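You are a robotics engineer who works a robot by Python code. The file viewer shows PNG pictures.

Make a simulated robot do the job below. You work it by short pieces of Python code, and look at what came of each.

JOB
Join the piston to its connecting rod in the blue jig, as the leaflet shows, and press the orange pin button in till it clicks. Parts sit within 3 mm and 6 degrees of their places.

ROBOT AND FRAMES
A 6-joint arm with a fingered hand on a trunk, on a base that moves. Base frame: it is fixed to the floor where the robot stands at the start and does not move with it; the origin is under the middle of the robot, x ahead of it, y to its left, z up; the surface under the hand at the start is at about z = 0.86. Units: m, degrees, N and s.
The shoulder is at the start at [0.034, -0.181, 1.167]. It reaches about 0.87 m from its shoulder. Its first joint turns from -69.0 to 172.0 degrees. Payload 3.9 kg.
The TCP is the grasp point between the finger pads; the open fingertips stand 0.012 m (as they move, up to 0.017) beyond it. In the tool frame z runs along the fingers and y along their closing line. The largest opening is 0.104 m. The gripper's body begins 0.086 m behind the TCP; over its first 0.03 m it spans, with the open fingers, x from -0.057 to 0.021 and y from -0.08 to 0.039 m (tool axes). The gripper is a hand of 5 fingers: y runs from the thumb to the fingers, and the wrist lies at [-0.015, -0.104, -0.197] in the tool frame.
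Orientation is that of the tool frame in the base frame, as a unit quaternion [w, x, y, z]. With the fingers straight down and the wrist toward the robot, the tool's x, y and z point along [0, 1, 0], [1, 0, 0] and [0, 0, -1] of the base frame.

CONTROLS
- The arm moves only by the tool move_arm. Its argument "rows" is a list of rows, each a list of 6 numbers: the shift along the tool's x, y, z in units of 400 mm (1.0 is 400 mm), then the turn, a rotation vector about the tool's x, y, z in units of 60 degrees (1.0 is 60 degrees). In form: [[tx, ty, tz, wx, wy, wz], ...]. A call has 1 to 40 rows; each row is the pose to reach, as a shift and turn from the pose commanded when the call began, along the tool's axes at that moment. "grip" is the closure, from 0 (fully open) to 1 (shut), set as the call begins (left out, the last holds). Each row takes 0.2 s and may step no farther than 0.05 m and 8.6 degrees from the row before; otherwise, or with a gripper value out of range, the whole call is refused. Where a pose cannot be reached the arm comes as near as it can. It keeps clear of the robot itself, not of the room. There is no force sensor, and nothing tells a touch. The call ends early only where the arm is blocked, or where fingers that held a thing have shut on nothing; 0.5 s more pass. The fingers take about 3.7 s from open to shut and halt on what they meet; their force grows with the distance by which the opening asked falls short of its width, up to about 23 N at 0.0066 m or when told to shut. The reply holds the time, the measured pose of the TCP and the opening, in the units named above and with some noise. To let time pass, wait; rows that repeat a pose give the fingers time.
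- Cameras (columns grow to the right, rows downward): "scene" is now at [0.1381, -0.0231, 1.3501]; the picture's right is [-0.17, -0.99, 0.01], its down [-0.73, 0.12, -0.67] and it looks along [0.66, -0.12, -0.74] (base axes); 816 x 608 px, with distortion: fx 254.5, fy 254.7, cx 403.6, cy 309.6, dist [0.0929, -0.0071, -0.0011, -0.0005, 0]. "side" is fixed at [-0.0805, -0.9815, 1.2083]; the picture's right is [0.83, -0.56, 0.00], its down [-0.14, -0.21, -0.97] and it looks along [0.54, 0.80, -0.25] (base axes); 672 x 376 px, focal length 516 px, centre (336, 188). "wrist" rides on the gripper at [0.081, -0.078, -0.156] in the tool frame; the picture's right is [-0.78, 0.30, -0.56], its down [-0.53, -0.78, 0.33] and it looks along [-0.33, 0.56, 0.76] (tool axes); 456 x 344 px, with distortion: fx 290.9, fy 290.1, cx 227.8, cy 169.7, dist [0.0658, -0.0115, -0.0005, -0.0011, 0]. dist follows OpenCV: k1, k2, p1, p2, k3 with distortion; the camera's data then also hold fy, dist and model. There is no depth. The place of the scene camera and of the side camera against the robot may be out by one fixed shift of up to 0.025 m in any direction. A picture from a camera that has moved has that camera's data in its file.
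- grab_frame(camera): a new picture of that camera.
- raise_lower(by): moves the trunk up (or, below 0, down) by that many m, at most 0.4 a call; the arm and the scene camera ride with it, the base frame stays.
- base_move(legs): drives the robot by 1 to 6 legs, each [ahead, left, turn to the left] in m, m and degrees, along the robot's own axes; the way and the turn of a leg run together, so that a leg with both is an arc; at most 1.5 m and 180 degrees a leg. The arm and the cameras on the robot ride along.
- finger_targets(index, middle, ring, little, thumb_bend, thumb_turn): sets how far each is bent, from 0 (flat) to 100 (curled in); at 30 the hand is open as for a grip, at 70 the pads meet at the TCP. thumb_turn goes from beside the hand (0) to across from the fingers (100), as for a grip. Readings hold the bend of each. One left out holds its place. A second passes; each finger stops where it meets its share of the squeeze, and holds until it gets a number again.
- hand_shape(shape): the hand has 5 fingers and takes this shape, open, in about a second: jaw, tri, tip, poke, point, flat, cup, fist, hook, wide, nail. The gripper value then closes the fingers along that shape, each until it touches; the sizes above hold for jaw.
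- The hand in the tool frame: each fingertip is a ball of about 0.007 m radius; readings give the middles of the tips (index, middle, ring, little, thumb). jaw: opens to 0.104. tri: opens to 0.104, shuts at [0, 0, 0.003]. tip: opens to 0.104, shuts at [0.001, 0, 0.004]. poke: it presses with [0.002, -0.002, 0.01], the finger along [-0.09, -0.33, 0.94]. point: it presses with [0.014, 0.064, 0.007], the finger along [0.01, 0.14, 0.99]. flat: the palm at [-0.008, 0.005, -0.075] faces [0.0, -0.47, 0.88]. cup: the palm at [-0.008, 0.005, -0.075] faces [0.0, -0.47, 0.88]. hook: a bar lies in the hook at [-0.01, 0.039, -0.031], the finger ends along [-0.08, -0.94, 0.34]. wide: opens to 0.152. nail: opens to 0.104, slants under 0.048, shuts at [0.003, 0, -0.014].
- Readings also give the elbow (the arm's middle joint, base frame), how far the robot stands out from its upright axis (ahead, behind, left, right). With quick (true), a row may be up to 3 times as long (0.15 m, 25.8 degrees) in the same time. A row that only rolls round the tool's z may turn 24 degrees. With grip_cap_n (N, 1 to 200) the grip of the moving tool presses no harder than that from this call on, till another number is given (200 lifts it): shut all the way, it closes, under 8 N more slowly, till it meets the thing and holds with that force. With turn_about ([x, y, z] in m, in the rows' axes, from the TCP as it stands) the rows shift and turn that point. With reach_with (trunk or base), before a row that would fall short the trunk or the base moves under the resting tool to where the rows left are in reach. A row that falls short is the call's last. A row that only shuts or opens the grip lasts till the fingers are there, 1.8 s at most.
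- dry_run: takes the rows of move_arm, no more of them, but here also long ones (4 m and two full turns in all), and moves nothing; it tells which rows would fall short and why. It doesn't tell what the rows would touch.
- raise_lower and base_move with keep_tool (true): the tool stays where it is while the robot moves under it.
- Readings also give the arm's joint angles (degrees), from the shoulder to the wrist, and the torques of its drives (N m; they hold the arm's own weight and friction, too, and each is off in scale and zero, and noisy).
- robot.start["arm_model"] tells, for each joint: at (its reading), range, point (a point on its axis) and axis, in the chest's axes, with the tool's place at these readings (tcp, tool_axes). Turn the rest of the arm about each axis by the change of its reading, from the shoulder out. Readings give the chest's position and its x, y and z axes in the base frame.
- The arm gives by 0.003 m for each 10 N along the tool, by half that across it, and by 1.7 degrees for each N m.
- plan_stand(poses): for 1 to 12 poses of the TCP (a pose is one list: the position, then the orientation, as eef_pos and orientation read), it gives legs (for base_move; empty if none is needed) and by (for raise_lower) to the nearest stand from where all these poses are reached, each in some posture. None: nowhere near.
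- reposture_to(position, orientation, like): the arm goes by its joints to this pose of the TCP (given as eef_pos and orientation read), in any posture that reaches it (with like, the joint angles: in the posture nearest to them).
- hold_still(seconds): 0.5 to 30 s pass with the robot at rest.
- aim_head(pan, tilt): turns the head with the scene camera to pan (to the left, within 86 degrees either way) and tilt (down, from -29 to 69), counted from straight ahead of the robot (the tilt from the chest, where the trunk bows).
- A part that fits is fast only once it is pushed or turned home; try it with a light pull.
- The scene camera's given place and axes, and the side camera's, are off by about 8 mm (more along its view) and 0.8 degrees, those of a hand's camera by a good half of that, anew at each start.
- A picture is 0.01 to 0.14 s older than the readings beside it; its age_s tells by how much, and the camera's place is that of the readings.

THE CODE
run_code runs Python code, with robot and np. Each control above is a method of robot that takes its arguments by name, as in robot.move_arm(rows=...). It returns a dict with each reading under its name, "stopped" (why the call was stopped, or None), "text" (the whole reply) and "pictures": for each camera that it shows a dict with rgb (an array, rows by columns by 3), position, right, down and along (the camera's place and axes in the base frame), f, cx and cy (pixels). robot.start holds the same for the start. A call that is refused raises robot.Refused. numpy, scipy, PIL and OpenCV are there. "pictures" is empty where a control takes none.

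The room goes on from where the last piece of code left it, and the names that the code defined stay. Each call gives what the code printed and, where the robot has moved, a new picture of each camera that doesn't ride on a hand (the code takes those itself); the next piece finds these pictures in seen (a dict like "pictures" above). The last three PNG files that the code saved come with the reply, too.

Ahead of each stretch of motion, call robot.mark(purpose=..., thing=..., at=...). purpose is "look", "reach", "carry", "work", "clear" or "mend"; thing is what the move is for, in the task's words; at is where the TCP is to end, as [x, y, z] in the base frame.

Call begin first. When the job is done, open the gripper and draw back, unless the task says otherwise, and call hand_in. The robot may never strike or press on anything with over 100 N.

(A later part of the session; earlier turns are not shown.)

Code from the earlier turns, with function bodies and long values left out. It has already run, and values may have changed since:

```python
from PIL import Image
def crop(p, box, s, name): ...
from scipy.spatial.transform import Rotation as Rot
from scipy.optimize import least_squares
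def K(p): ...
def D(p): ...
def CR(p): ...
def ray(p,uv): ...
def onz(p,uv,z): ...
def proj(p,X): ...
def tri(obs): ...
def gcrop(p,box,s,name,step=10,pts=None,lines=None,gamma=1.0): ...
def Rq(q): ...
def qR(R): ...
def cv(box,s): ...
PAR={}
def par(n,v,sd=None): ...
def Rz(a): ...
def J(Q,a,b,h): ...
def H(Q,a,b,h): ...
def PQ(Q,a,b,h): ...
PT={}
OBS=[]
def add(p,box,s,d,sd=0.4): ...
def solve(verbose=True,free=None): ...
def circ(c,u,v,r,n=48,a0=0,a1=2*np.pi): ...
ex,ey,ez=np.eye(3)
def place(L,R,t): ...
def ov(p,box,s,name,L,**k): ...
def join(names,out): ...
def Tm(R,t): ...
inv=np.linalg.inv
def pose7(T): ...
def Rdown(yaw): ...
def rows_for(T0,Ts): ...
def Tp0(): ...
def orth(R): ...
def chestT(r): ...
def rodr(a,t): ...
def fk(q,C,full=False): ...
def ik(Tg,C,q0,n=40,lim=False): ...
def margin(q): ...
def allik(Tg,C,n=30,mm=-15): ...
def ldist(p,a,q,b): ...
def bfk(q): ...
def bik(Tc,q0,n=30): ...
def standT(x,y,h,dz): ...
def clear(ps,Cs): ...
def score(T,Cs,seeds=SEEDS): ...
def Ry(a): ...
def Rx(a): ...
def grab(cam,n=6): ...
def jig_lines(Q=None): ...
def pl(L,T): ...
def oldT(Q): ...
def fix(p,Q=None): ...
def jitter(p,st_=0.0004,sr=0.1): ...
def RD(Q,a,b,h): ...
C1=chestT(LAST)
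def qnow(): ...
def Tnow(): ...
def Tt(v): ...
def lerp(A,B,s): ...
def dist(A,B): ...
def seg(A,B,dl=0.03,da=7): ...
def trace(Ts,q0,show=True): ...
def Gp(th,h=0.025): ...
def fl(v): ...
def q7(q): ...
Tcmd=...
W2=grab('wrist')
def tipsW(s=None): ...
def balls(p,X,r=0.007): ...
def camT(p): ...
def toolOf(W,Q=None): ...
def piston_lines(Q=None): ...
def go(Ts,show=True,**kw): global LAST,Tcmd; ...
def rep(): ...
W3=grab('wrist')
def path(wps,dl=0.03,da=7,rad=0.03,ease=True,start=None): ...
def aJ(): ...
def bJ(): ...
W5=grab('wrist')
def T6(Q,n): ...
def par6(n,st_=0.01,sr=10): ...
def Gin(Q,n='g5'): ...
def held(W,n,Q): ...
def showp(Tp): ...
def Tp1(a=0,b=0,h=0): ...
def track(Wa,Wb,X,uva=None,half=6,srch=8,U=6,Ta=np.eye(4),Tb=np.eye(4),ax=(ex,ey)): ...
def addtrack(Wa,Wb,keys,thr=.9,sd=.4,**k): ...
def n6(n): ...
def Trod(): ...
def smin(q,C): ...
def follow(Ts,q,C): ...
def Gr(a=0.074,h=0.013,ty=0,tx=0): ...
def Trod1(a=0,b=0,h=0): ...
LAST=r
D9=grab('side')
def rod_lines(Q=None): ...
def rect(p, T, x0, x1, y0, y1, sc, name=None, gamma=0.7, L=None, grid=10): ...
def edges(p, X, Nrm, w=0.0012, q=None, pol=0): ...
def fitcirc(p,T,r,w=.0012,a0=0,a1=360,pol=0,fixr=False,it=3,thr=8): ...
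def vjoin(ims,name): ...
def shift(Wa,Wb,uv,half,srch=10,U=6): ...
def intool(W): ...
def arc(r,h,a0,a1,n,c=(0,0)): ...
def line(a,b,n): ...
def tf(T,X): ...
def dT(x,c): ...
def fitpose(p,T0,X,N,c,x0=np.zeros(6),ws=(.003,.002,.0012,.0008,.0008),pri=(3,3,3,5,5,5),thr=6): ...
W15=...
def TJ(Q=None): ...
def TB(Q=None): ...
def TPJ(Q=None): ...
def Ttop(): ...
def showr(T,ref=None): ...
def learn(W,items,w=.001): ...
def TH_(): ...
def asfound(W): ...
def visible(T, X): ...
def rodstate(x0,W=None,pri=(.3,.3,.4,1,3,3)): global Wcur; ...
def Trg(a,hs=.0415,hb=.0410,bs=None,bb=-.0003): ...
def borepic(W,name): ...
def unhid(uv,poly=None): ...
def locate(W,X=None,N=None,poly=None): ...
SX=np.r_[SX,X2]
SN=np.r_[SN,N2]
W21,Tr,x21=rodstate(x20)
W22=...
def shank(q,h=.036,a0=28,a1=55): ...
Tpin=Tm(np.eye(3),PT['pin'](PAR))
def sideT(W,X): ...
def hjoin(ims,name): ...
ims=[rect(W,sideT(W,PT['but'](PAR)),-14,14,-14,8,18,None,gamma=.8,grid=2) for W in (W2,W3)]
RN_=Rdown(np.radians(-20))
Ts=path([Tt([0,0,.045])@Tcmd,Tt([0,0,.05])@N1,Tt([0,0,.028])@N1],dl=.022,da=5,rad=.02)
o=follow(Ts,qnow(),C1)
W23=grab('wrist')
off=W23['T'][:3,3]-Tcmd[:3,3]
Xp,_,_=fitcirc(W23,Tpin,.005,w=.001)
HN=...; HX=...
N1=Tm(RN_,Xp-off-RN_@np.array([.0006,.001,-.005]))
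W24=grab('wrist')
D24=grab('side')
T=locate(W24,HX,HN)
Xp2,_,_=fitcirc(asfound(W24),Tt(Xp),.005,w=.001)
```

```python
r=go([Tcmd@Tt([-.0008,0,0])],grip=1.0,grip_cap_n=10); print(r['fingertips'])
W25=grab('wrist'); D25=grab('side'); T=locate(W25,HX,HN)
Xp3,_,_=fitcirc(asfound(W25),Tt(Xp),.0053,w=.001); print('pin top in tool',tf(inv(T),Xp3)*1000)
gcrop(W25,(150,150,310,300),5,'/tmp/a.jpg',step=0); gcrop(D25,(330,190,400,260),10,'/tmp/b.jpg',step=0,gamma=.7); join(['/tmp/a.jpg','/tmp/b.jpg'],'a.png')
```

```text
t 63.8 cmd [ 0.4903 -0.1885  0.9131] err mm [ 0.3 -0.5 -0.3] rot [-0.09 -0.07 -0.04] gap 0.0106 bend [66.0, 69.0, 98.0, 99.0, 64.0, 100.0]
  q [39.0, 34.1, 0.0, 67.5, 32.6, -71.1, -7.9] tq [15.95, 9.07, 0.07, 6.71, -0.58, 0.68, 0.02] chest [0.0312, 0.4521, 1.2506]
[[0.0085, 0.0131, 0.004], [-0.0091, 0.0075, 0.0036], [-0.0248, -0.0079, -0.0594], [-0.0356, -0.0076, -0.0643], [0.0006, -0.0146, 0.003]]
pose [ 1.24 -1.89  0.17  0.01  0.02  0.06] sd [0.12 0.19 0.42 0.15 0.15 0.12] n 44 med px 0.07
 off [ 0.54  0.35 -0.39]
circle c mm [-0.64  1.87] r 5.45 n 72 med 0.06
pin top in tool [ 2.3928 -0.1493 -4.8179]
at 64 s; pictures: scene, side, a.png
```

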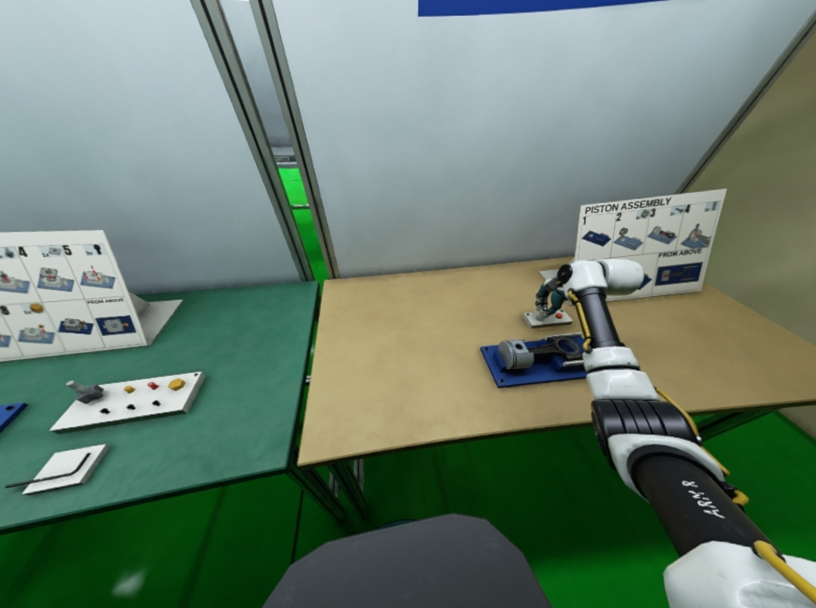

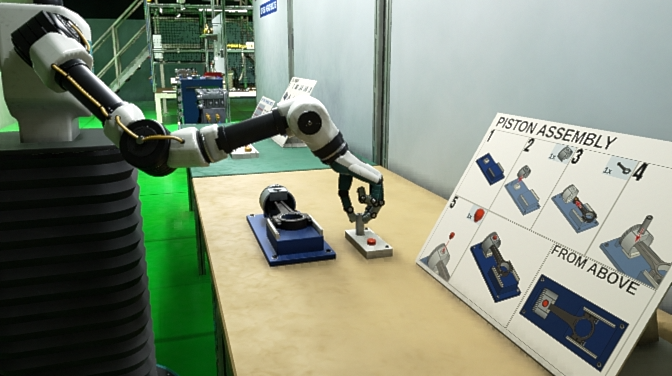

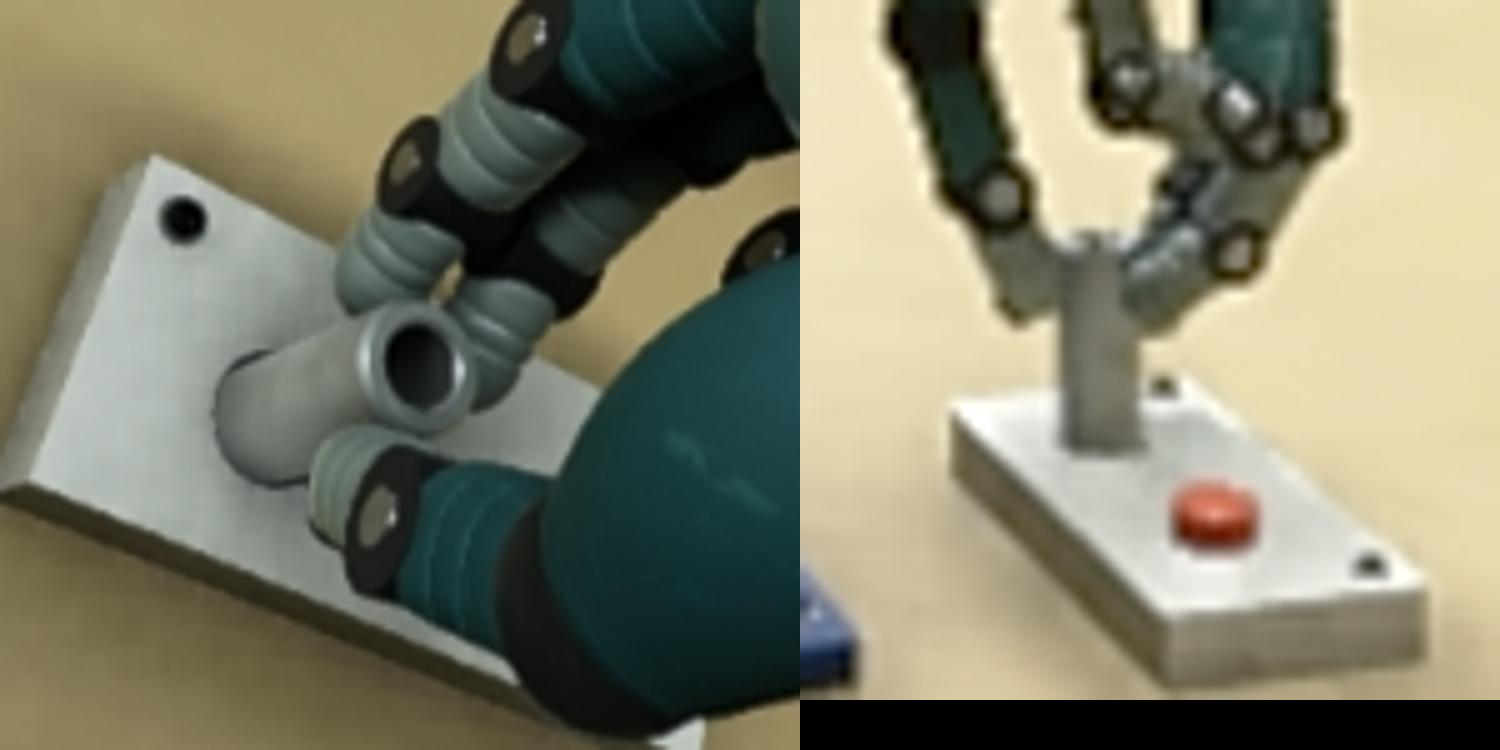

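```python
top=Ttop()[:3,3]
N2=Tm(RN_,top+[0,0,.047+.014]-RN_@np.array([.002,0,0])-[.0005,.0004,0])
robot.mark(purpose='carry',thing='piston pin',at=fl(top+[0,0,.015]))
U1=Tcmd@Tt([.0006,0,-.016])
Ts=[lerp(Tcmd,U1,s) for s in (.2,.55,1)]+path([Tt([0,0,.08])@U1,Tt([0,0,.012])@N2,N2],start=U1,dl=.025,rad=.04)
o=follow(Ts,qnow(),C1); print(len(Ts),min(margin(x[0]) for x in o),np.array([x[2] for x in o]).round(3))
r=go(Ts); print(r['fingertips'])
W26=grab('wrist'); D26=grab('side'); S26=grab('scene')
ov(W26,(0,0,456,344),3,'a.png',jig_lines()[:4]+pl(piston_lines()[2:3],TPJ()),step=0,gamma=.9)
gcrop(D26,(250,135,310,215),10,'/tmp/a.jpg',step=0,gamma=.7); gcrop(S26,(490,305,570,385),10,'/tmp/b.jpg',step=0,gamma=.7); join(['/tmp/a.jpg','/tmp/b.jpg'],'b.png')
```

```text
16 17.992942633207434 [-0.084 -0.085 -0.085 -0.085 -0.086 -0.087 -0.09  -0.091 -0.088 -0.081 -0.073 -0.065 -0.057 -0.049 -0.048 -0.049]
t 68.3 cmd [ 0.4005 -0.0098  1.0027] err mm [1.  0.  1.2] rot [-0.09 -0.07 -0.04] gap 0.0105 bend [66.0, 70.0, 100.0, 100.0, 65.0, 100.0]
  q [14.2, 42.4, 0.0, 125.9, 34.9, -94.7, 27.2] tq [10.81, 9.59, 0.02, 4.13, -0.88, 0.76, 0.03] chest [0.0296, 0.4523, 1.2506]
[[0.0092, 0.0123, 0.0049], [-0.0084, 0.0063, 0.0043], [-0.0245, -0.0041, -0.0652], [-0.0359, -0.0057, -0.0716], [-0.0001, -0.0129, 0.0014]]
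at 68 s; pictures: scene, side, a.png, b.png
```

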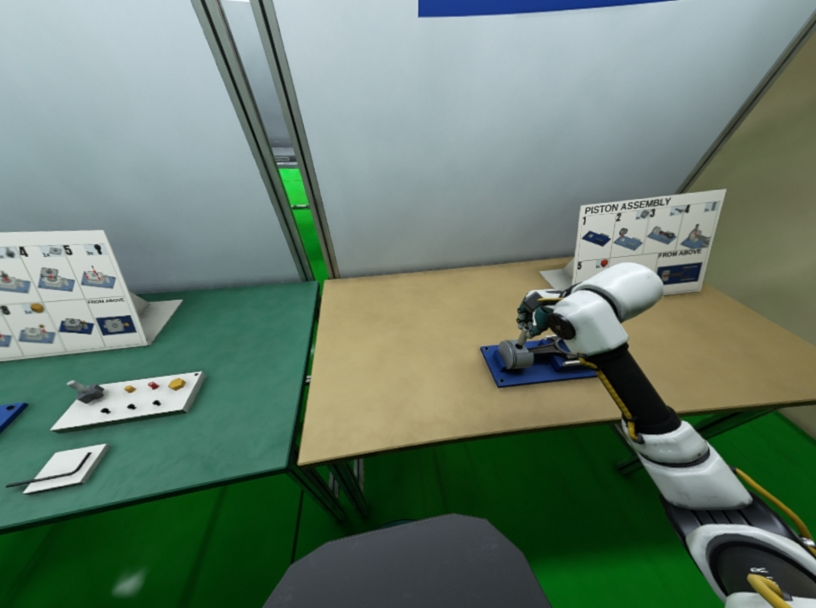

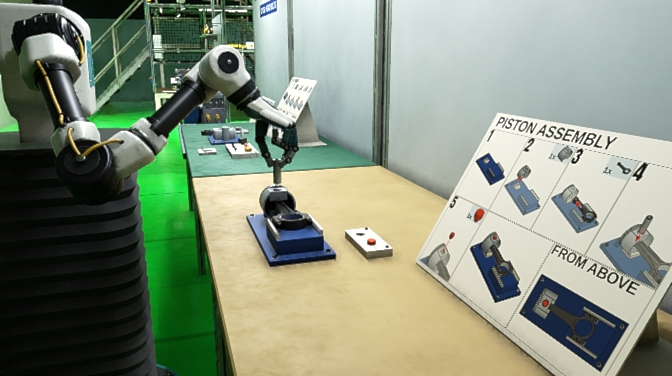

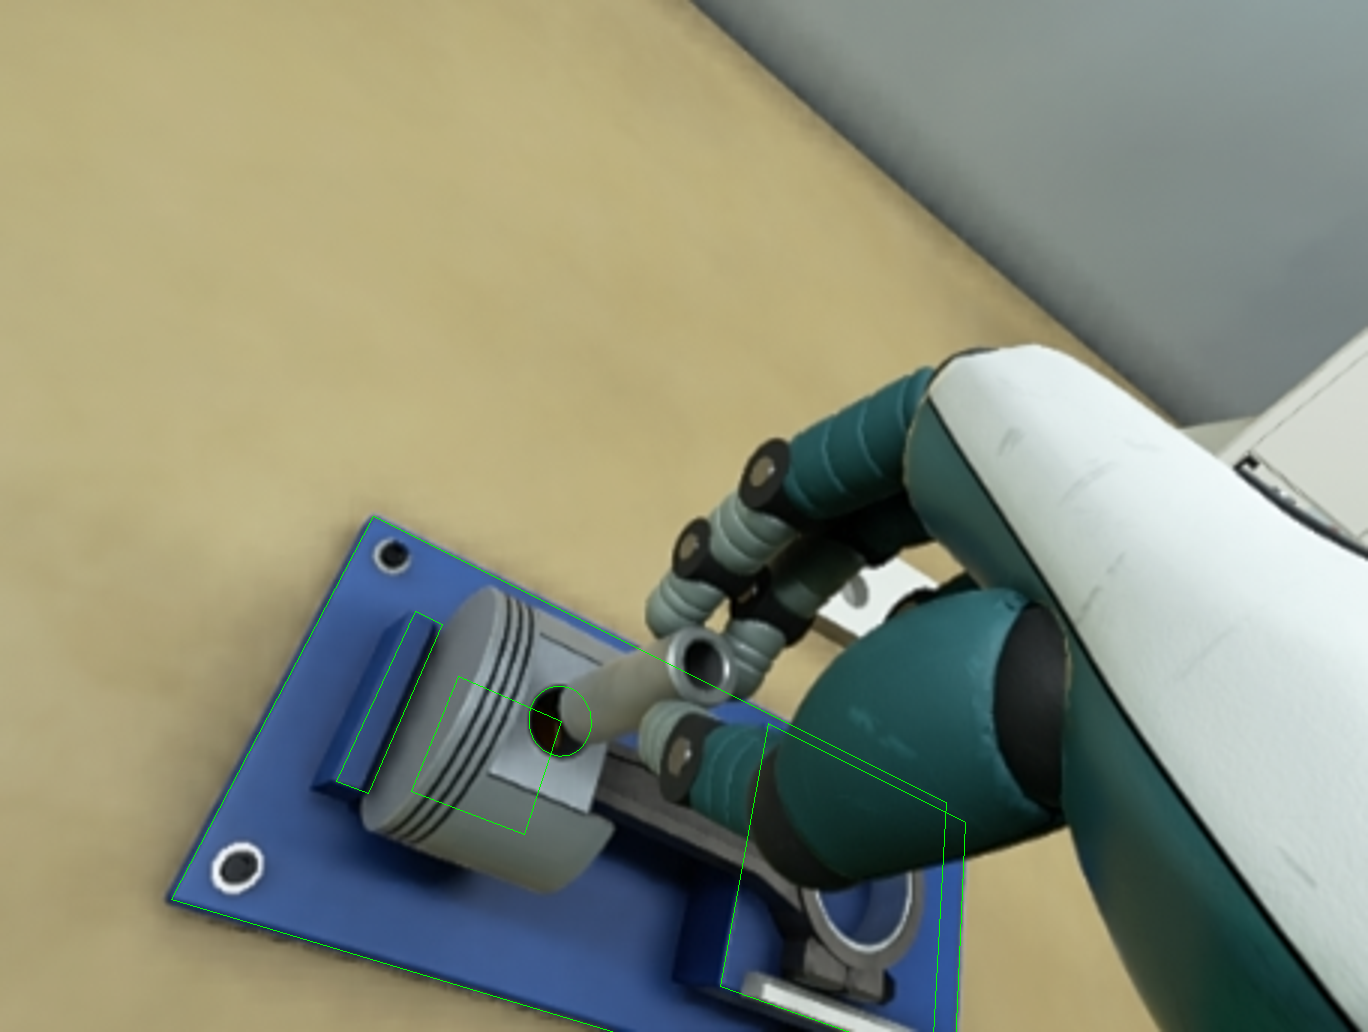

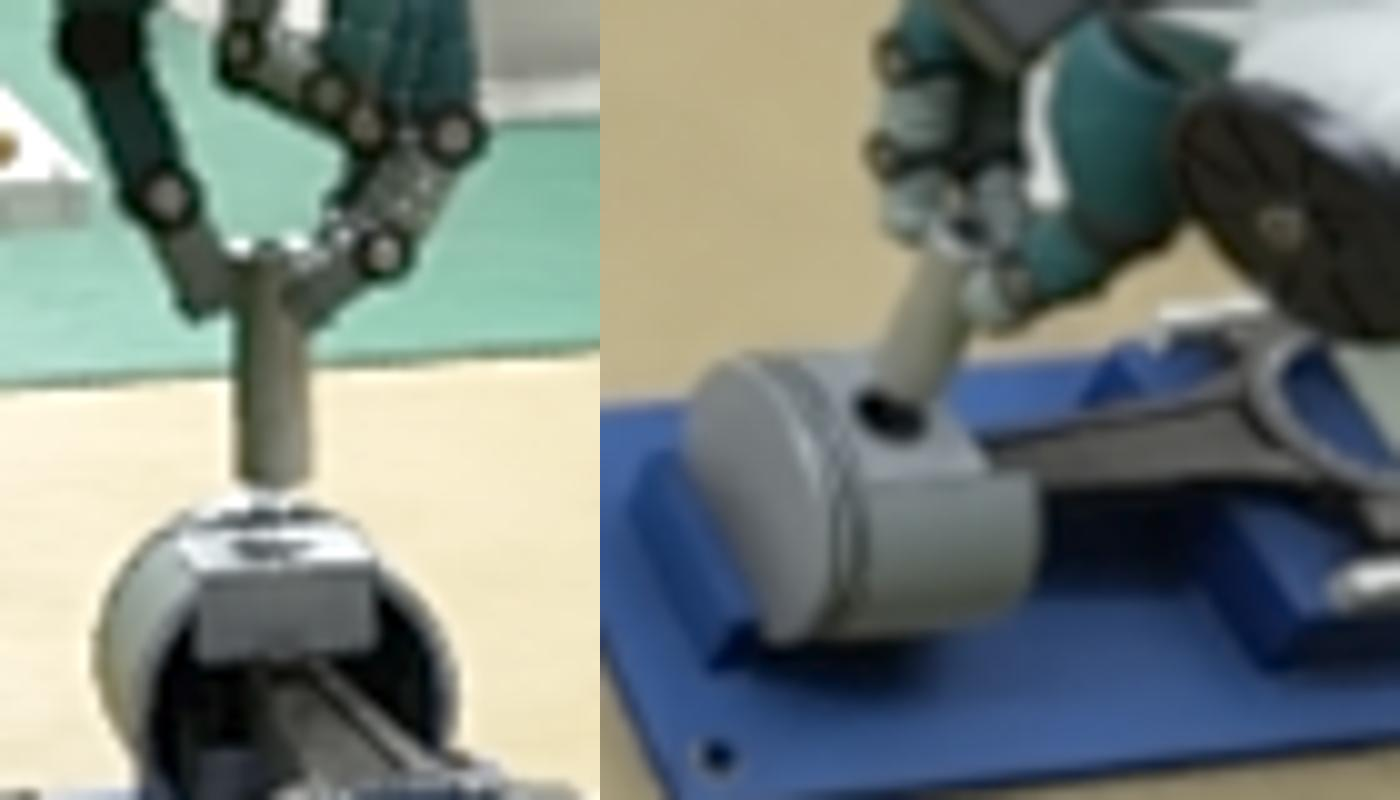

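```python
HANDP=np.array([[183,228],[212,208],[212,190],[250,140],[305,112],[352,108],[456,175],[456,344],[380,344],[352,282],[275,305],[245,292],[207,268],[205,254],[186,252]],np.int32)
T=locate(W26,poly=HANDP)
def pinpts(x,q,kind):
    # x: top xyz (mm, in Ttop frame), tilt a, tilt b (deg; bottom toward +), L, r
    F=Ttop(); tp=tf(F,np.array(x[:3])/1000); d=F[:3,:3]@np.array([np.tan(np.radians(x[3])),np.tan(np.radians(x[4])),-1]); d/=np.linalg.norm(d); L=x[5]/1000; r=x[6]/1000
    v=q['position']-tp; v-=d*(v@d); D_=np.linalg.norm(v); v/=D_; s=np.cross(d,v); ca=r/D_; sa=np.sqrt(1-ca*ca); X=[];N=[];Tg=[]
    def ln(sg,l0,l1,n):
        for l in np.linspace(l0,l1,n): nn=v*ca+sg*s*sa; X.append(tp+d*l+r*nn); N.append(nn); Tg.append(d)
    def ar(l,rr,a0,a1,n):
        for a in np.radians(np.linspace(a0,a1,n)): nn=v*np.cos(a)+s*np.sin(a); X.append(tp+d*l+rr*nn); N.append(nn); Tg.append(np.cross(d,nn))
    if kind=='w':
        ln(1,.022,min(L-.003,LV),16); ln(-1,.026,min(L-.003,LV),14); ar(.0004,.0053,0,345,24)
        if LV>L: ar(L-.0008,r,-70,70,16)
    else:
        ln(1,.022,min(L-.003,LV),14); ln(-1,.022,min(L-.003,LV),14)
        if LV>L:
            for o in (-.4,-.2,0,.2,.4): X.append(tp+d*L+(r-.0008)*(v*np.sqrt(1-o*o)+s*o)); N.append(d); Tg.append(s)
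    return np.array(X),np.array(N),np.array(Tg)
LV=1
def fitpin(views,x0,pri=(2,2,.4,4,4,.6,.1)):
    x=np.array(x0,float)
    for w in (.002,.0015,.001,.001):
        M=[]
        for p,kind,duv in views:
            q=fix(p); X,N,Tg=pinpts(x,q,kind); E,m=edges(p,X,N,w*(1 if kind=='w' else 2.2),q); ok=m>5
            uv=proj(q,E); tg=proj(q,E+.001*Tg)-uv; n=np.stack([tg[:,1],-tg[:,0]],1); n/=np.linalg.norm(n,axis=1)[:,None]; M.append((q,kind,uv-duv,n,ok))
        s=least_squares(lambda x:np.concatenate([(((proj(q,pinpts(x,q,k)[0])-uv)*n).sum(1)/.3)[ok] for q,k,uv,n,ok in M]+[(x-x0)/np.array(pri)]),x,loss='soft_l1'); x=s.x
    bot=x[:3]+x[5]*np.array([np.sin(np.radians(x[3])),np.sin(np.radians(x[4])),-1])
    print('pin',x.round(2),'sd',np.sqrt(np.diag(inv(s.jac.T@s.jac))).round(2),'bottom',bot.round(2),'med',(np.median(np.abs(s.fun))*.3).round(2)); return x,bot
duvD=np.mean([uv-proj(fix(p),PT[k](PAR))[0] for p,k,uv,_ in OBS if p is D9],0); print(duvD)
t_=tf(inv(Ttop())@T,np.array([.0024,0,-.0048]))*1000
xp,bot=fitpin([(asfound(W26),'w',0)],[*t_,0,0,51,8.7])
xp,bot=fitpin([(asfound(W26),'w',0),(D26,'s',duvD)],[*t_,0,0,51,8.7])
q=asfound(W26); gcrop(W26,(150,190,260,280),8,'/tmp/a.jpg',step=0,pts=proj(fix(q),np.r_[pinpts(xp,fix(q),'w')[0],SX]))
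gcrop(D26,(260,150,295,200),14,'/tmp/b.jpg',step=0,pts=proj(fix(D26),pinpts(xp,fix(D26),'s')[0])+duvD)
gcrop(S26,(505,315,540,360),14,'/tmp/c.jpg',step=0,pts=proj(fix(S26),np.r_[pinpts(xp,fix(S26),'w')[0][::2],[top]])); join(['/tmp/a.jpg','/tmp/b.jpg','/tmp/c.jpg'],'b.png')
```

```text
pose [-0.45  0.7   2.36  0.35 -0.07  0.02] sd [0.13 0.26 0.29 0.12 0.08 0.06] n 43 med px 0.11
 off [ 1.53 -0.79 -2.1 ]
[-0.018  -0.1066]
pin [ 0.41  2.15 64.32  0.77 -1.39 51.17  8.78] sd [0.46 0.37 0.75 0.35 0.32 0.59 0.07] bottom [ 1.1   0.91 13.14] med 0.16
pin [-0.5   1.42 65.82  0.88 -1.32 51.05  8.65] sd [0.25 0.2  0.4  0.33 0.28 0.44 0.05] bottom [ 0.28  0.24 14.76] med 0.12
at 68 s; pictures: b.png
```

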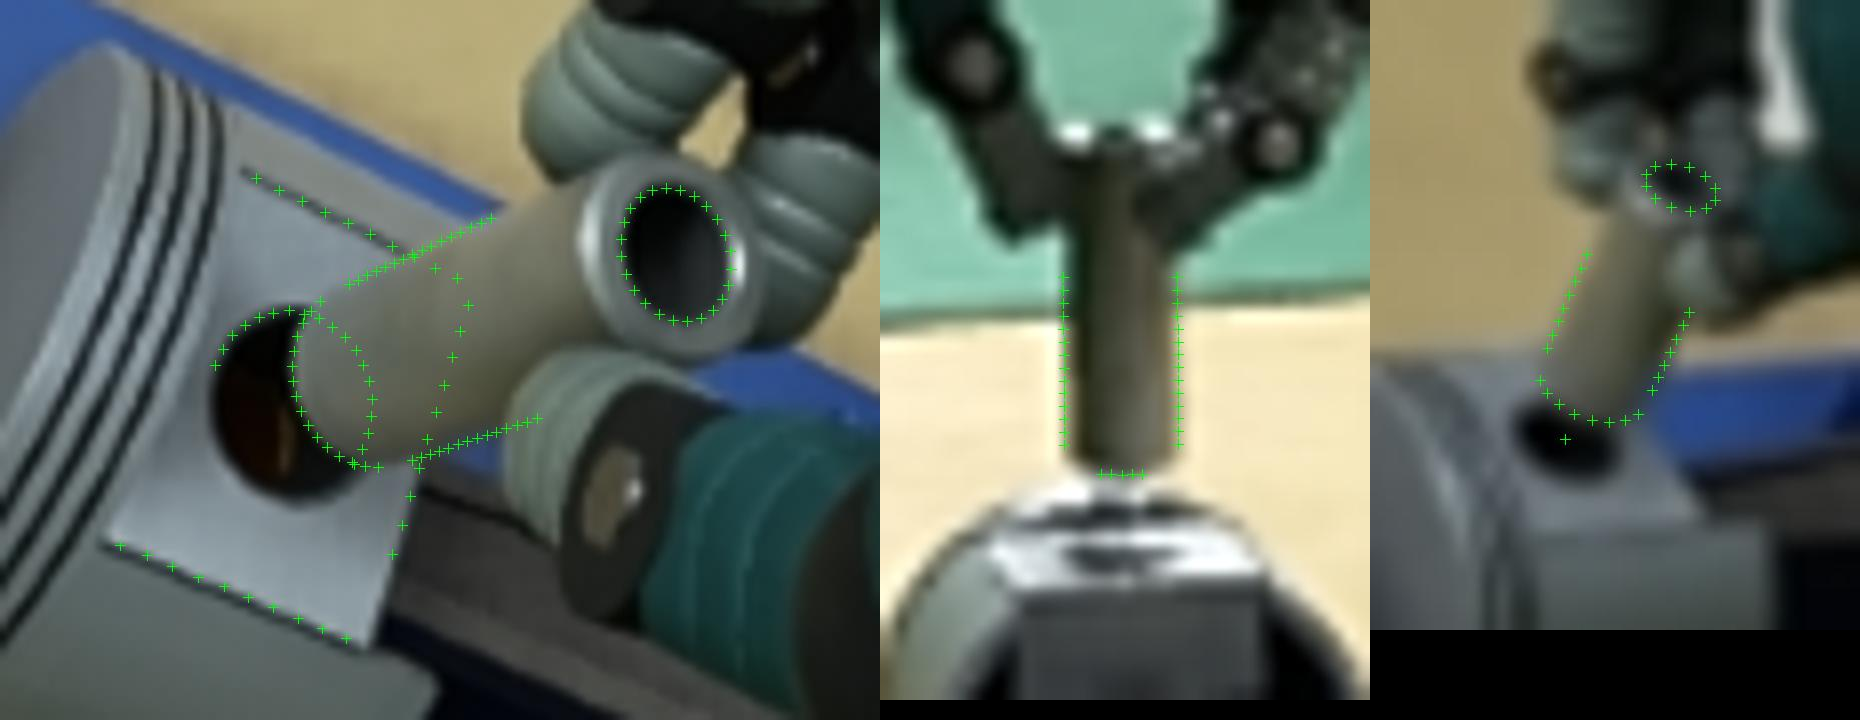

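```python
def pinmove(x,bot,goal,k=1.0):
    F=Ttop(); d=F[:3,:3]@np.array([np.tan(np.radians(x[3])),np.tan(np.radians(x[4])),-1]); d/=np.linalg.norm(d)
    R=Rot.from_rotvec(k*np.cross(d,-ez)).as_matrix()
    return Tt(tf(F,np.array(goal)/1000))@Tm(R,[0,0,0])@Tt(-tf(F,bot/1000))@Tcmd
Tg=pinmove(xp,bot,[0,0,2.5])
r=go(path([Tg],dl=.005)); print(r['fingertips'])
PX,PN=SX[:49],SN[:49]
def loc2(W,poly=HANDP,offs=np.array([.0006,.0003,-.0005])):
    # start from the commanded pose; shift it across the view so that the piston's edges fit
    W['T']=Tt(offs)@Tcmd; q=asfound(W); ok=unhid(proj(fix(q),PX),poly)
    Tw,x=fitpose(q,np.eye(4),PX[ok],PN[ok],top,ws=(.0015,.001,.0006,.0006),pri=(.7,.7,.4,.1,.1,.1),thr=10); W['T']=inv(Tw)@W['T']; print(' off',((W['T'][:3,3]-Tcmd[:3,3])*1000).round(2)); return W['T']
W27=grab('wrist'); D27=grab('side'); S27=grab('scene')
HANDP[0]=[180,226]; T=loc2(W27)
t_=tf(inv(Ttop())@T,np.array([.0024,0,-.0050]))*1000; print(t_)
LV=1
xp,bot=fitpin([(asfound(W27),'w',0)],[*t_,0,0,51.1,8.7],pri=(2,2,.2,4,4,.2,.1))
q=asfound(W27); gcrop(W27,(160,195,240,280),8,'/tmp/a.jpg',step=0,pts=proj(fix(q),np.r_[pinpts(xp,fix(q),'w')[0],PX[19:]]))
gcrop(D27,(260,160,295,205),14,'/tmp/b.jpg',step=0,pts=proj(fix(D26),pinpts(xp,fix(D26),'s')[0])+duvD)
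gcrop(S27,(505,320,540,365),14,'/tmp/c.jpg',step=0); join(['/tmp/a.jpg','/tmp/b.jpg','/tmp/c.jpg'],'b.png')
```

```text
t 69.6 cmd [ 0.3991 -0.0098  0.9903] err mm [-0.7  0.3 -0. ] rot [-0.09  0.11 -0.11] gap 0.0091 bend [67.0, 70.0, 100.0, 100.0, 65.0, 100.0]
  q [10.0, 44.8, 0.0, 126.4, 35.2, -89.0, 29.4] tq [9.48, 10.08, 0.05, 4.77, -1.0, 0.81, 0.01] chest [0.0293, 0.4522, 1.2506]
[[0.0092, 0.0123, 0.0049], [-0.0093, 0.0062, 0.0028], [-0.0245, -0.0041, -0.0652], [-0.0359, -0.0057, -0.0716], [-0.0006, -0.0137, 0.0032]]
pose [-0.   -0.   -0.37  0.    0.02  0.01] sd [0.26 0.67 0.5  0.1  0.1  0.1 ] n 15 med px 0.1
 off [ 0.58  0.31 -0.13]
[ 0.0833 -1.4182 53.5734]
pin [ 0.3  -1.25 53.71 -2.77 -0.73 51.16  8.85] sd [0.17 0.16 0.26 0.24 0.23 0.21 0.11] bottom [-2.17 -1.9   2.55] med 0.3
at 70 s; pictures: scene, side, b.png
```

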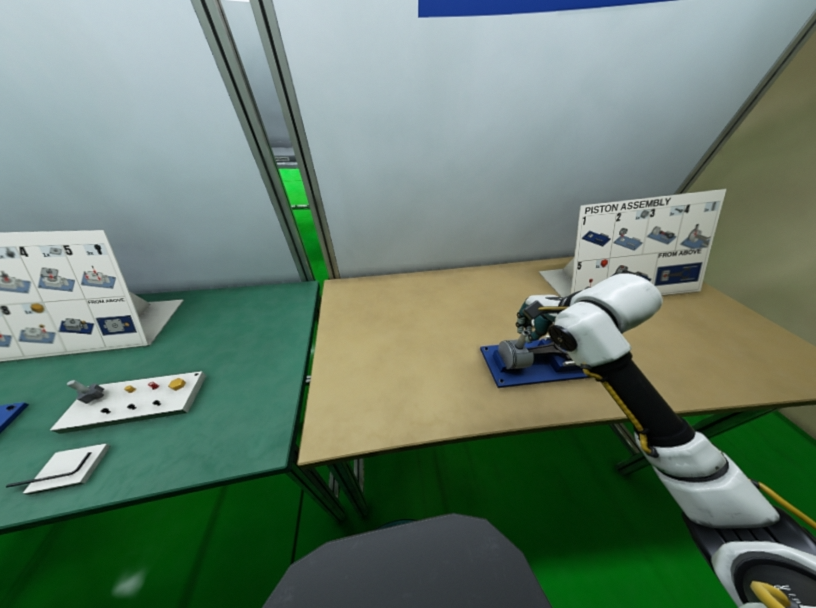

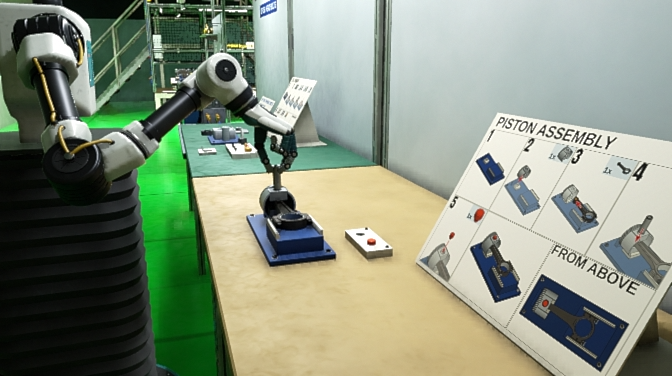

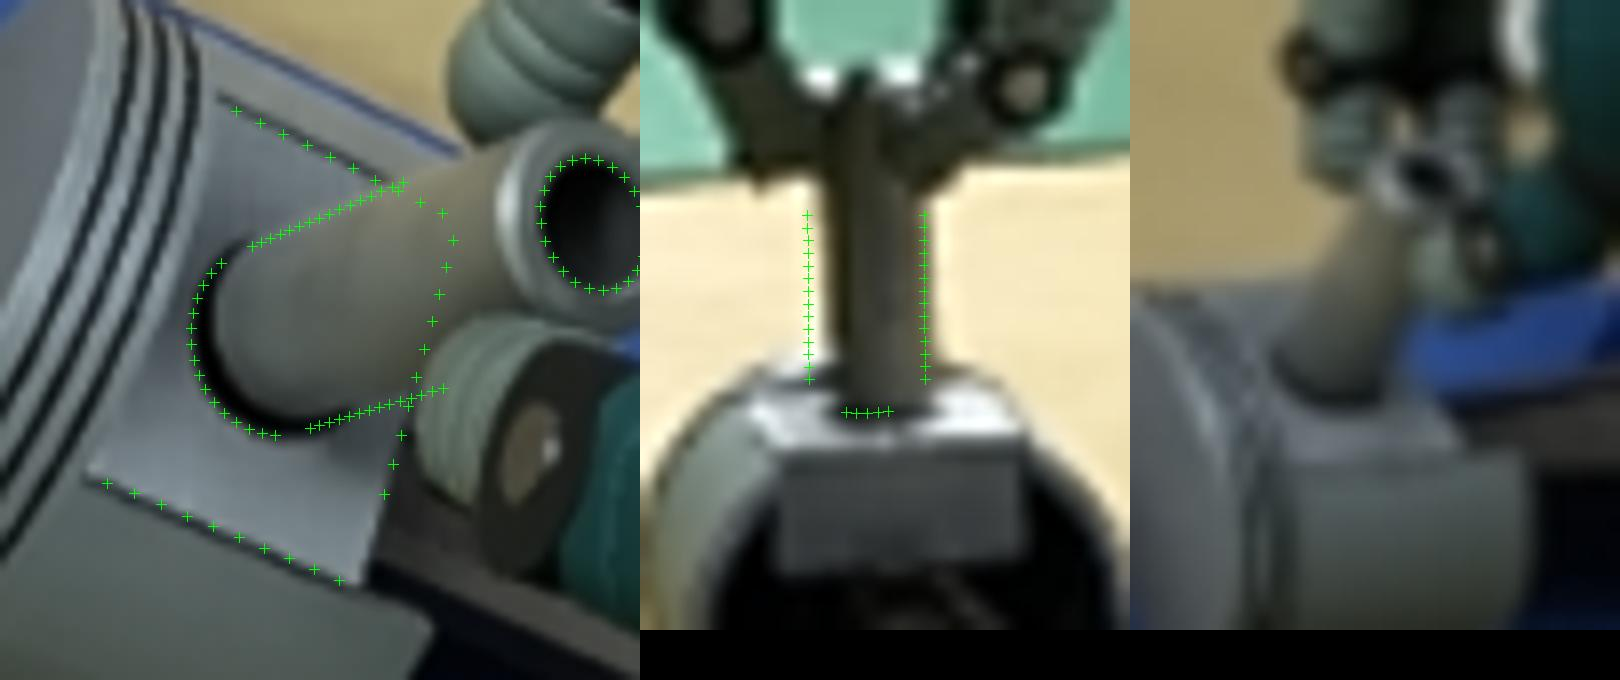

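```python
def fitpin(views,x0,pri=(2,2,.4,4,4,.6,.1),ws=(.0009,.0009,.0007,.0007)):
    x=np.array(x0,float)
    for w in ws:
        M=[]
        for p,kind,duv in views:
            q=fix(p); X,N,Tg=pinpts(x,q,kind); E,m=edges(p,X,N,w*(1 if kind=='w' else 3),q); ok=m>5
            if kind=='s': ok[28:]=False; ok[:28]&=(tf(inv(Ttop()),X[:28])[:,2]>.011)
            uv=proj(q,E); tg=proj(q,E+.001*Tg)-uv; n=np.stack([tg[:,1],-tg[:,0]],1); n/=np.linalg.norm(n,axis=1)[:,None]; M.append((q,kind,uv-duv,n,ok))
        s=least_squares(lambda x:np.concatenate([(((proj(q,pinpts(x,q,k)[0])-uv)*n).sum(1)/.3)[ok] for q,k,uv,n,ok in M]+[(x-x0)/np.array(pri)]),x,loss='soft_l1'); x=s.x
    bot=x[:3]+x[5]*np.array([np.sin(np.radians(x[3])),np.sin(np.radians(x[4])),-1])
    print('pin',x.round(2),'sd',np.sqrt(np.diag(inv(s.jac.T@s.jac))).round(2),'bottom',bot.round(2),'med',(np.median(np.abs(s.fun))*.3).round(2)); return x,bot
xp,bot=fitpin([(asfound(W27),'w',0)],[.3,-1.25,53.6,-.5,1.2,51.1,8.7],pri=(2,2,.2,4,4,.2,.1))
xp,bot=fitpin([(asfound(W27),'w',0),(D27,'s',duvD)],[.3,-1.25,53.6,-.5,1.2,51.1,8.7],pri=(2,2,.4,4,4,.3,.1))
print(shift(W26,W27,(233,221),9))
q=asfound(W27); gcrop(W27,(175,200,250,265),8,'/tmp/a.jpg',step=0,pts=proj(fix(q),pinpts(xp,fix(q),'w')[0]))
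gcrop(D27,(260,160,295,197),14,'/tmp/b.jpg',step=0,pts=proj(fix(D26),pinpts(xp,fix(D26),'s')[0])+duvD); join(['/tmp/a.jpg','/tmp/b.jpg'],'b.png')
```

```text
pin [ 0.37 -1.25 53.63 -0.96  1.5  51.15  8.44] sd [0.14 0.13 0.2  0.2  0.18 0.21 0.06] bottom [-0.49  0.1   2.49] med 0.14
pin [ 0.59 -1.03 53.25 -0.95  1.5  51.35  8.43] sd [0.2  0.18 0.33 0.28 0.24 0.39 0.05] bottom [-0.26  0.32  1.9 ] med 0.11
(array([-0.3333,  1.3333]), 0.9868640899658203)
at 70 s; pictures: b.png
```

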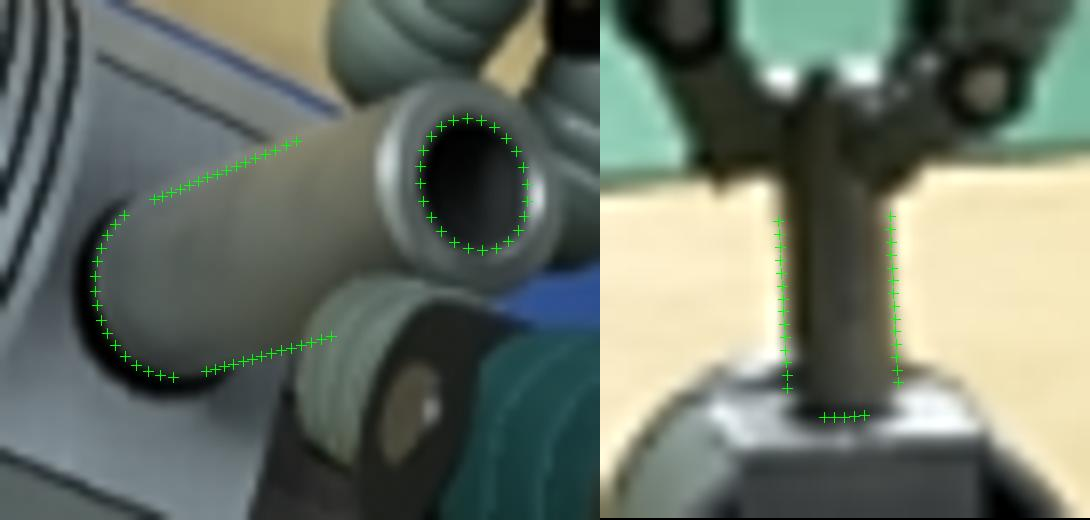

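```python
robot.mark(purpose='work',thing='piston pin',at=fl(top+[0,0,.015]))
T1=pinmove(xp,bot,[0,0,0.5],.4); T2=pinmove(xp,bot,[0,0,-2],.8); T3=pinmove(xp,bot,[0,0,-5],.9)
Ts=[T1,T2,T3]+[Tt([0,0,-z])@T3 for z in (.0035,.007,.009)]
r=go(Ts); print(r['fingertips'])
W28=grab('wrist'); D28=grab('side'); d,m=shift(W27,W28,(233,222),9); print('pin top shift in hand',d,m)
T=loc2(W28)
if np.linalg.norm(d)<2 and m>.9:
    Tg=Tcmd.copy(); Tg[2,3]=top[2]+.0145
    r=go(path([Tg],dl=.004)); print(r['fingertips'])
    W29=grab('wrist'); D29=grab('side'); d,m=shift(W28,W29,(233,222),9); print('pin top shift in hand',d,m); T=loc2(W29)
else: W29,D29=W28,D28
gcrop(W29,(150,170,290,300),5,'/tmp/a.jpg',step=0,gamma=.8); gcrop(D29,(255,165,305,215),13,'/tmp/b.jpg',step=0); join(['/tmp/a.jpg','/tmp/b.jpg'],'b.png')
```

```text
t 71.2 cmd [ 0.3999 -0.0096  0.9745] err mm [ 0.4  0.2 -0.3] rot [-0.02 -0.   -0.11] gap 0.0093 bend [66.0, 70.0, 100.0, 100.0, 65.0, 100.0]
  q [10.7, 40.3, 0.0, 124.5, 31.8, -91.0, 25.6] tq [9.9, 8.62, 0.04, 4.63, -0.98, 0.89, -0.03] chest [0.0293, 0.4523, 1.2506]
[[0.0092, 0.0123, 0.0049], [-0.0093, 0.0062, 0.0028], [-0.0245, -0.0041, -0.0652], [-0.0359, -0.0057, -0.0716], [0.0005, -0.0137, 0.0027]]
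pin top shift in hand [-0.1667 -0.3333] 0.9924808144569397
pose [-0.24  0.06 -0.28  0.    0.02 -0.  ] sd [0.26 0.68 0.45 0.1  0.1  0.1 ] n 11 med px 0.05
 off [ 0.83  0.24 -0.22]
t 73.0 cmd [ 0.3999 -0.0096  0.9562] err mm [0.4 0.4 0.2] rot [ 0.08  0.06 -0.11] gap 0.0105 bend [66.0, 70.0, 100.0, 100.0, 65.0, 100.0]
  q [8.9, 38.5, 0.0, 123.2, 29.7, -88.7, 24.2] tq [10.51, 8.48, 0.12, 4.86, -0.98, 0.7, -0.03] chest [0.0293, 0.4522, 1.2506]
[[0.0092, 0.0123, 0.0049], [-0.0086, 0.0075, 0.0042], [-0.0248, -0.0037, -0.0658], [-0.0367, -0.0055, -0.0711], [-0.0005, -0.0147, 0.0039]]
pin top shift in hand [0.3333 0.1667] 0.9925368428230286
pose [ 0.57 -0.13  0.08  0.   -0.   -0.  ] sd [0.38 0.71 0.4  0.1  0.1  0.1 ] n 1 med px 0.06
 off [ 0.03  0.43 -0.58]
at 73 s; pictures: scene, side, b.png
```

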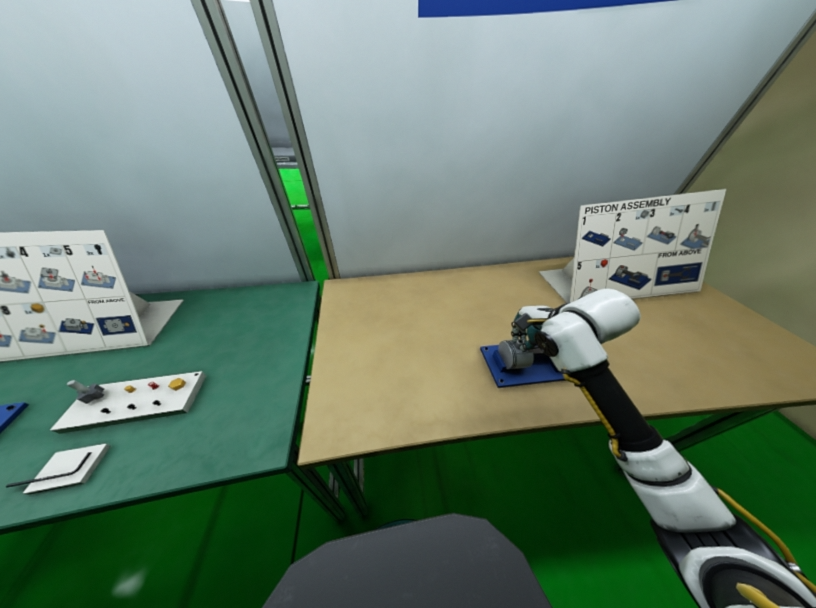

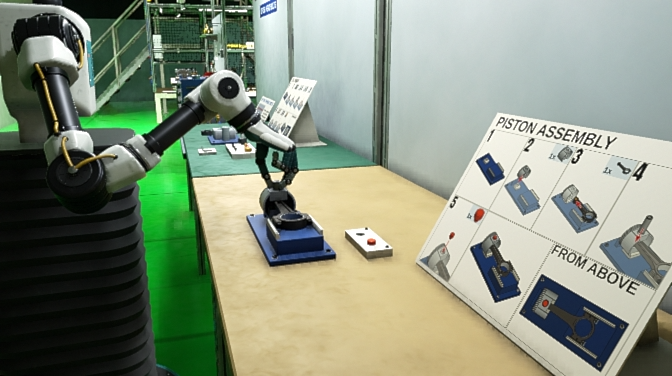

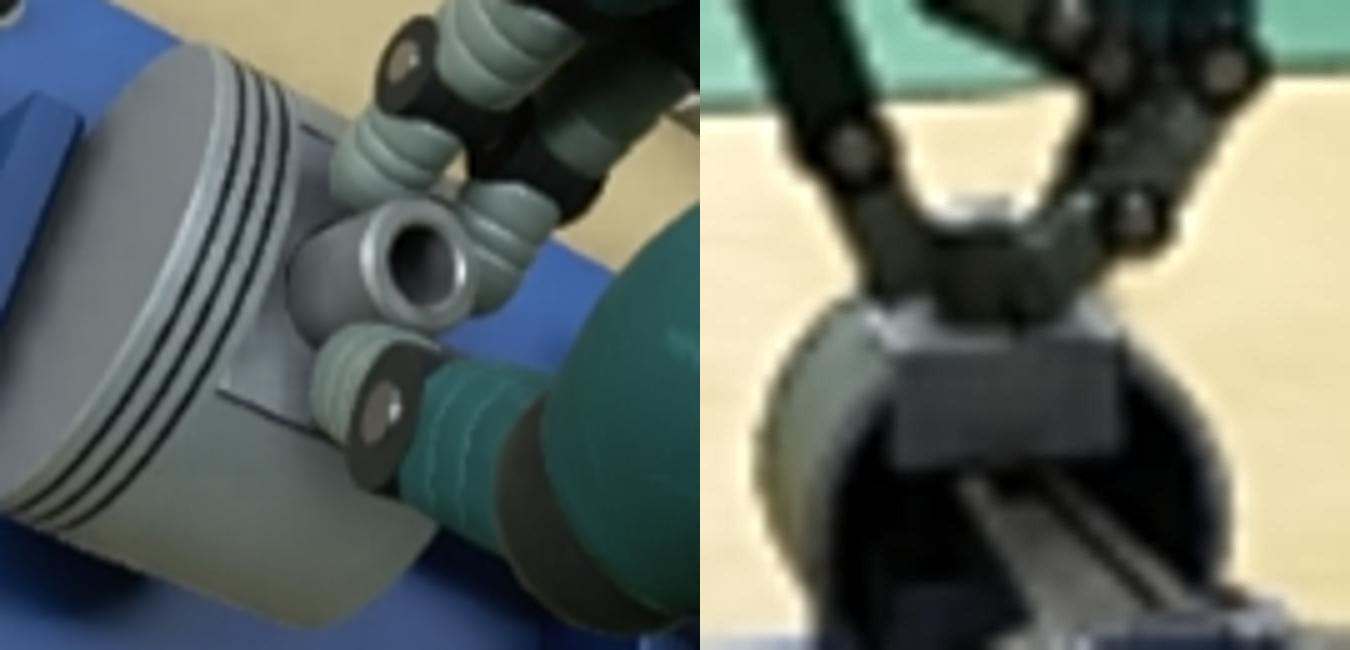

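```python
robot.mark(purpose='clear',thing='piston pin',at=fl(Tcmd[:3,3]+[0,0,.03]))
r=go([Tcmd],grip=0.72); print(r['fingertips'])
W30=grab('wrist'); D30=grab('side')
gcrop(W30,(150,170,290,300),5,'/tmp/a.jpg',step=0,gamma=.7); gcrop(D30,(255,165,305,215),13,'/tmp/b.jpg',step=0); join(['/tmp/a.jpg','/tmp/b.jpg'],'b.png')
```

```text
t 74.5 cmd [ 0.3999 -0.0096  0.9562] err mm [0.5 0.3 0.7] rot [ 0.08  0.06 -0.11] gap 0.03 bend [59.0, 59.0, 95.0, 97.0, 59.0, 100.0]
  q [9.0, 38.5, 0.0, 123.2, 29.7, -88.7, 24.2] tq [9.6, 8.89, 0.0, 4.92, -0.89, 0.67, -0.01] chest [0.0294, 0.4524, 1.2506]
[[0.0088, 0.0225, 0.0034], [-0.0095, 0.0223, 0.0041], [-0.0251, -0.0073, -0.0564], [-0.0371, -0.0079, -0.0636], [0.0002, -0.0232, 0.003]]
at 75 s; pictures: scene, side, b.png
```

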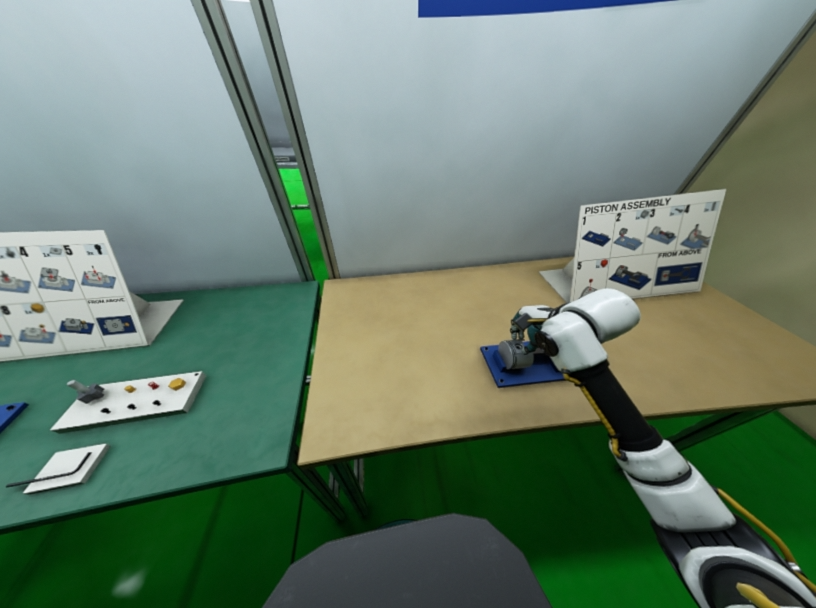

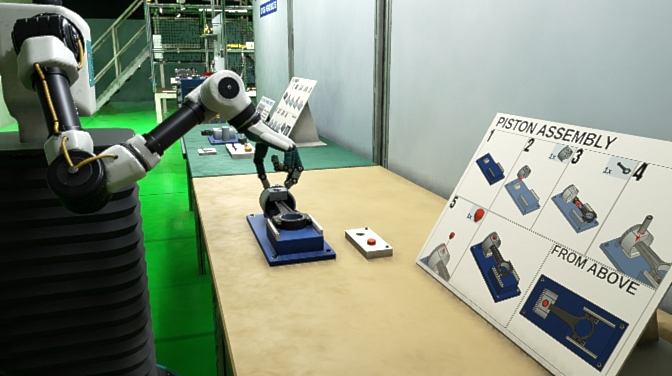

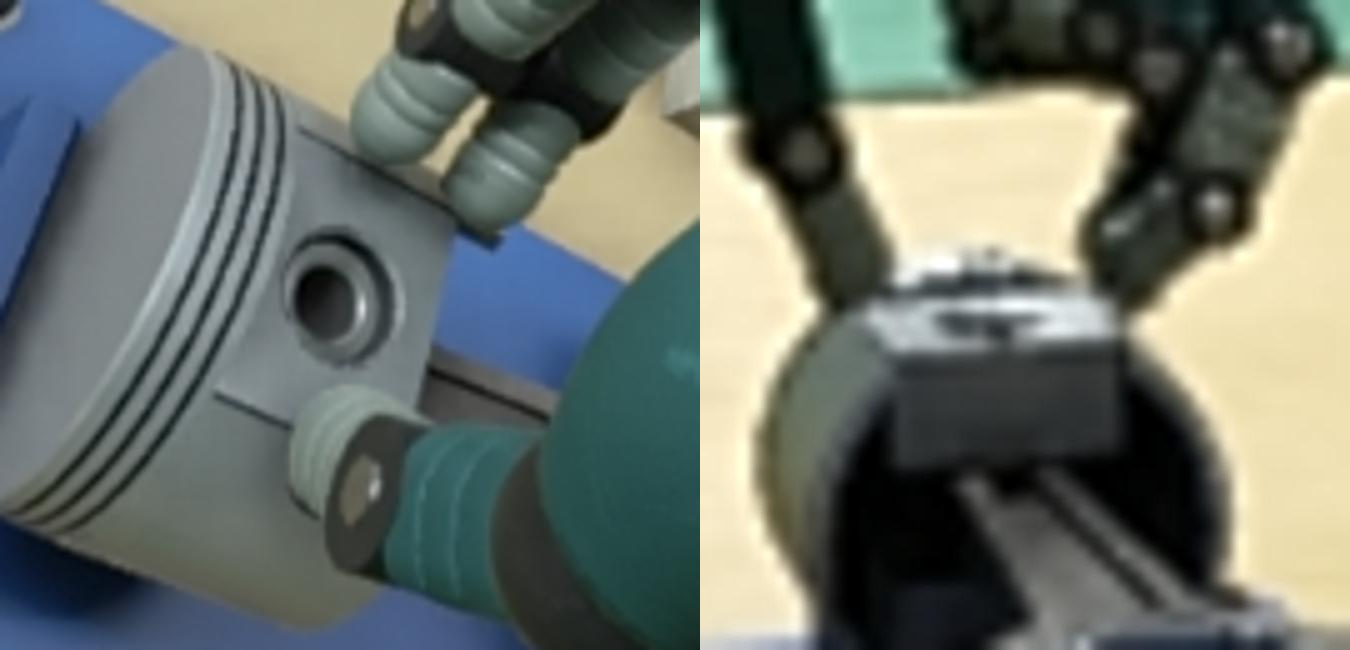

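```python
HANDO=np.array([[205,246],[232,246],[238,225],[218,203],[220,180],[250,140],[305,112],[352,108],[456,175],[456,344],[380,344],[352,282],[275,305],[245,292],[207,268]],np.int32)
T=loc2(W30,HANDO); q=asfound(W30)
Xb,_,_=fitcirc(q,Ttop()@Tt([0,0,-.001]),.009,w=.0006,a0=-40,a1=130,fixr=True)
Xi,_,uvi=fitcirc(q,Ttop()@Tt([0,0,-.0044]),.0053,w=.001,pol=1)
c=fix(q)['position']; d=ray(fix(q),uvi); s=((Xb-c)[:2]@d[:2])/(d[:2]@d[:2]); print('pin top depth mm',(top[2]-(c+s*d)[2])*1000-0.4)
PIN_T=T.copy(); PIN_CMD=Tcmd.copy(); BORE=Xb+[0,0,.001]
hz=PAR['z0']+PAR['hh']; Xbt=PT['but'](PAR)
offH=np.array([.0006,.0005,-.0003])
B1=Tm(RN_,np.r_[Xbt[:2],hz+.011]-offH-RN_@np.array([0,.001,0]))
robot.mark(purpose='reach',thing='orange pin button',at=fl(B1[:3,3]))
Ts=path([Tt([0,0,.025])@Tcmd,Tt([0,0,.07])@B1,Tt([0,0,.018])@B1],dl=.025,rad=.03)
o=follow(Ts+[B1],qnow(),C1); print(len(Ts),min(margin(x[0]) for x in o),np.array([x[2] for x in o]).round(3))
r=go(Ts)
W31=grab('wrist'); D31=grab('side')
ov(W31,(0,0,456,344),3,'a.png',jig_lines()[4:],step=0,gamma=.9)
```

```text
pose [-0.64  0.51  0.46 -0.01 -0.01 -0.  ] sd [0.16 0.39 0.57 0.1  0.1  0.1 ] n 20 med px 0.26
 off [ 1.25 -0.22 -0.96]
circle c mm [ 0.35 -0.33] r 9.0 n 72 med 0.05
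circle c mm [-0.08 -0.37] r 5.28 n 72 med 0.08
pin top depth mm 4.552723785227153
15 20.218308452083576 [-0.057 -0.056 -0.061 -0.066 -0.073 -0.079 -0.084 -0.087 -0.087 -0.083 -0.074 -0.061 -0.056 -0.054 -0.053 -0.048]
t 78.6 cmd [ 0.4745 -0.2454  0.9057] err mm [ 0.8  2.2 -1.3] rot [ 0.    0.   -0.11] gap 0.03 bend [59.0, 59.0, 95.0, 96.0, 59.0, 100.0]
  q [46.9, 36.9, 0.0, 51.0, 36.8, -65.9, -18.8] tq [16.31, 9.66, 0.04, 6.72, -0.39, 0.62, 0.05] chest [0.0291, 0.4516, 1.2499]
at 79 s; pictures: scene, side, a.png
```

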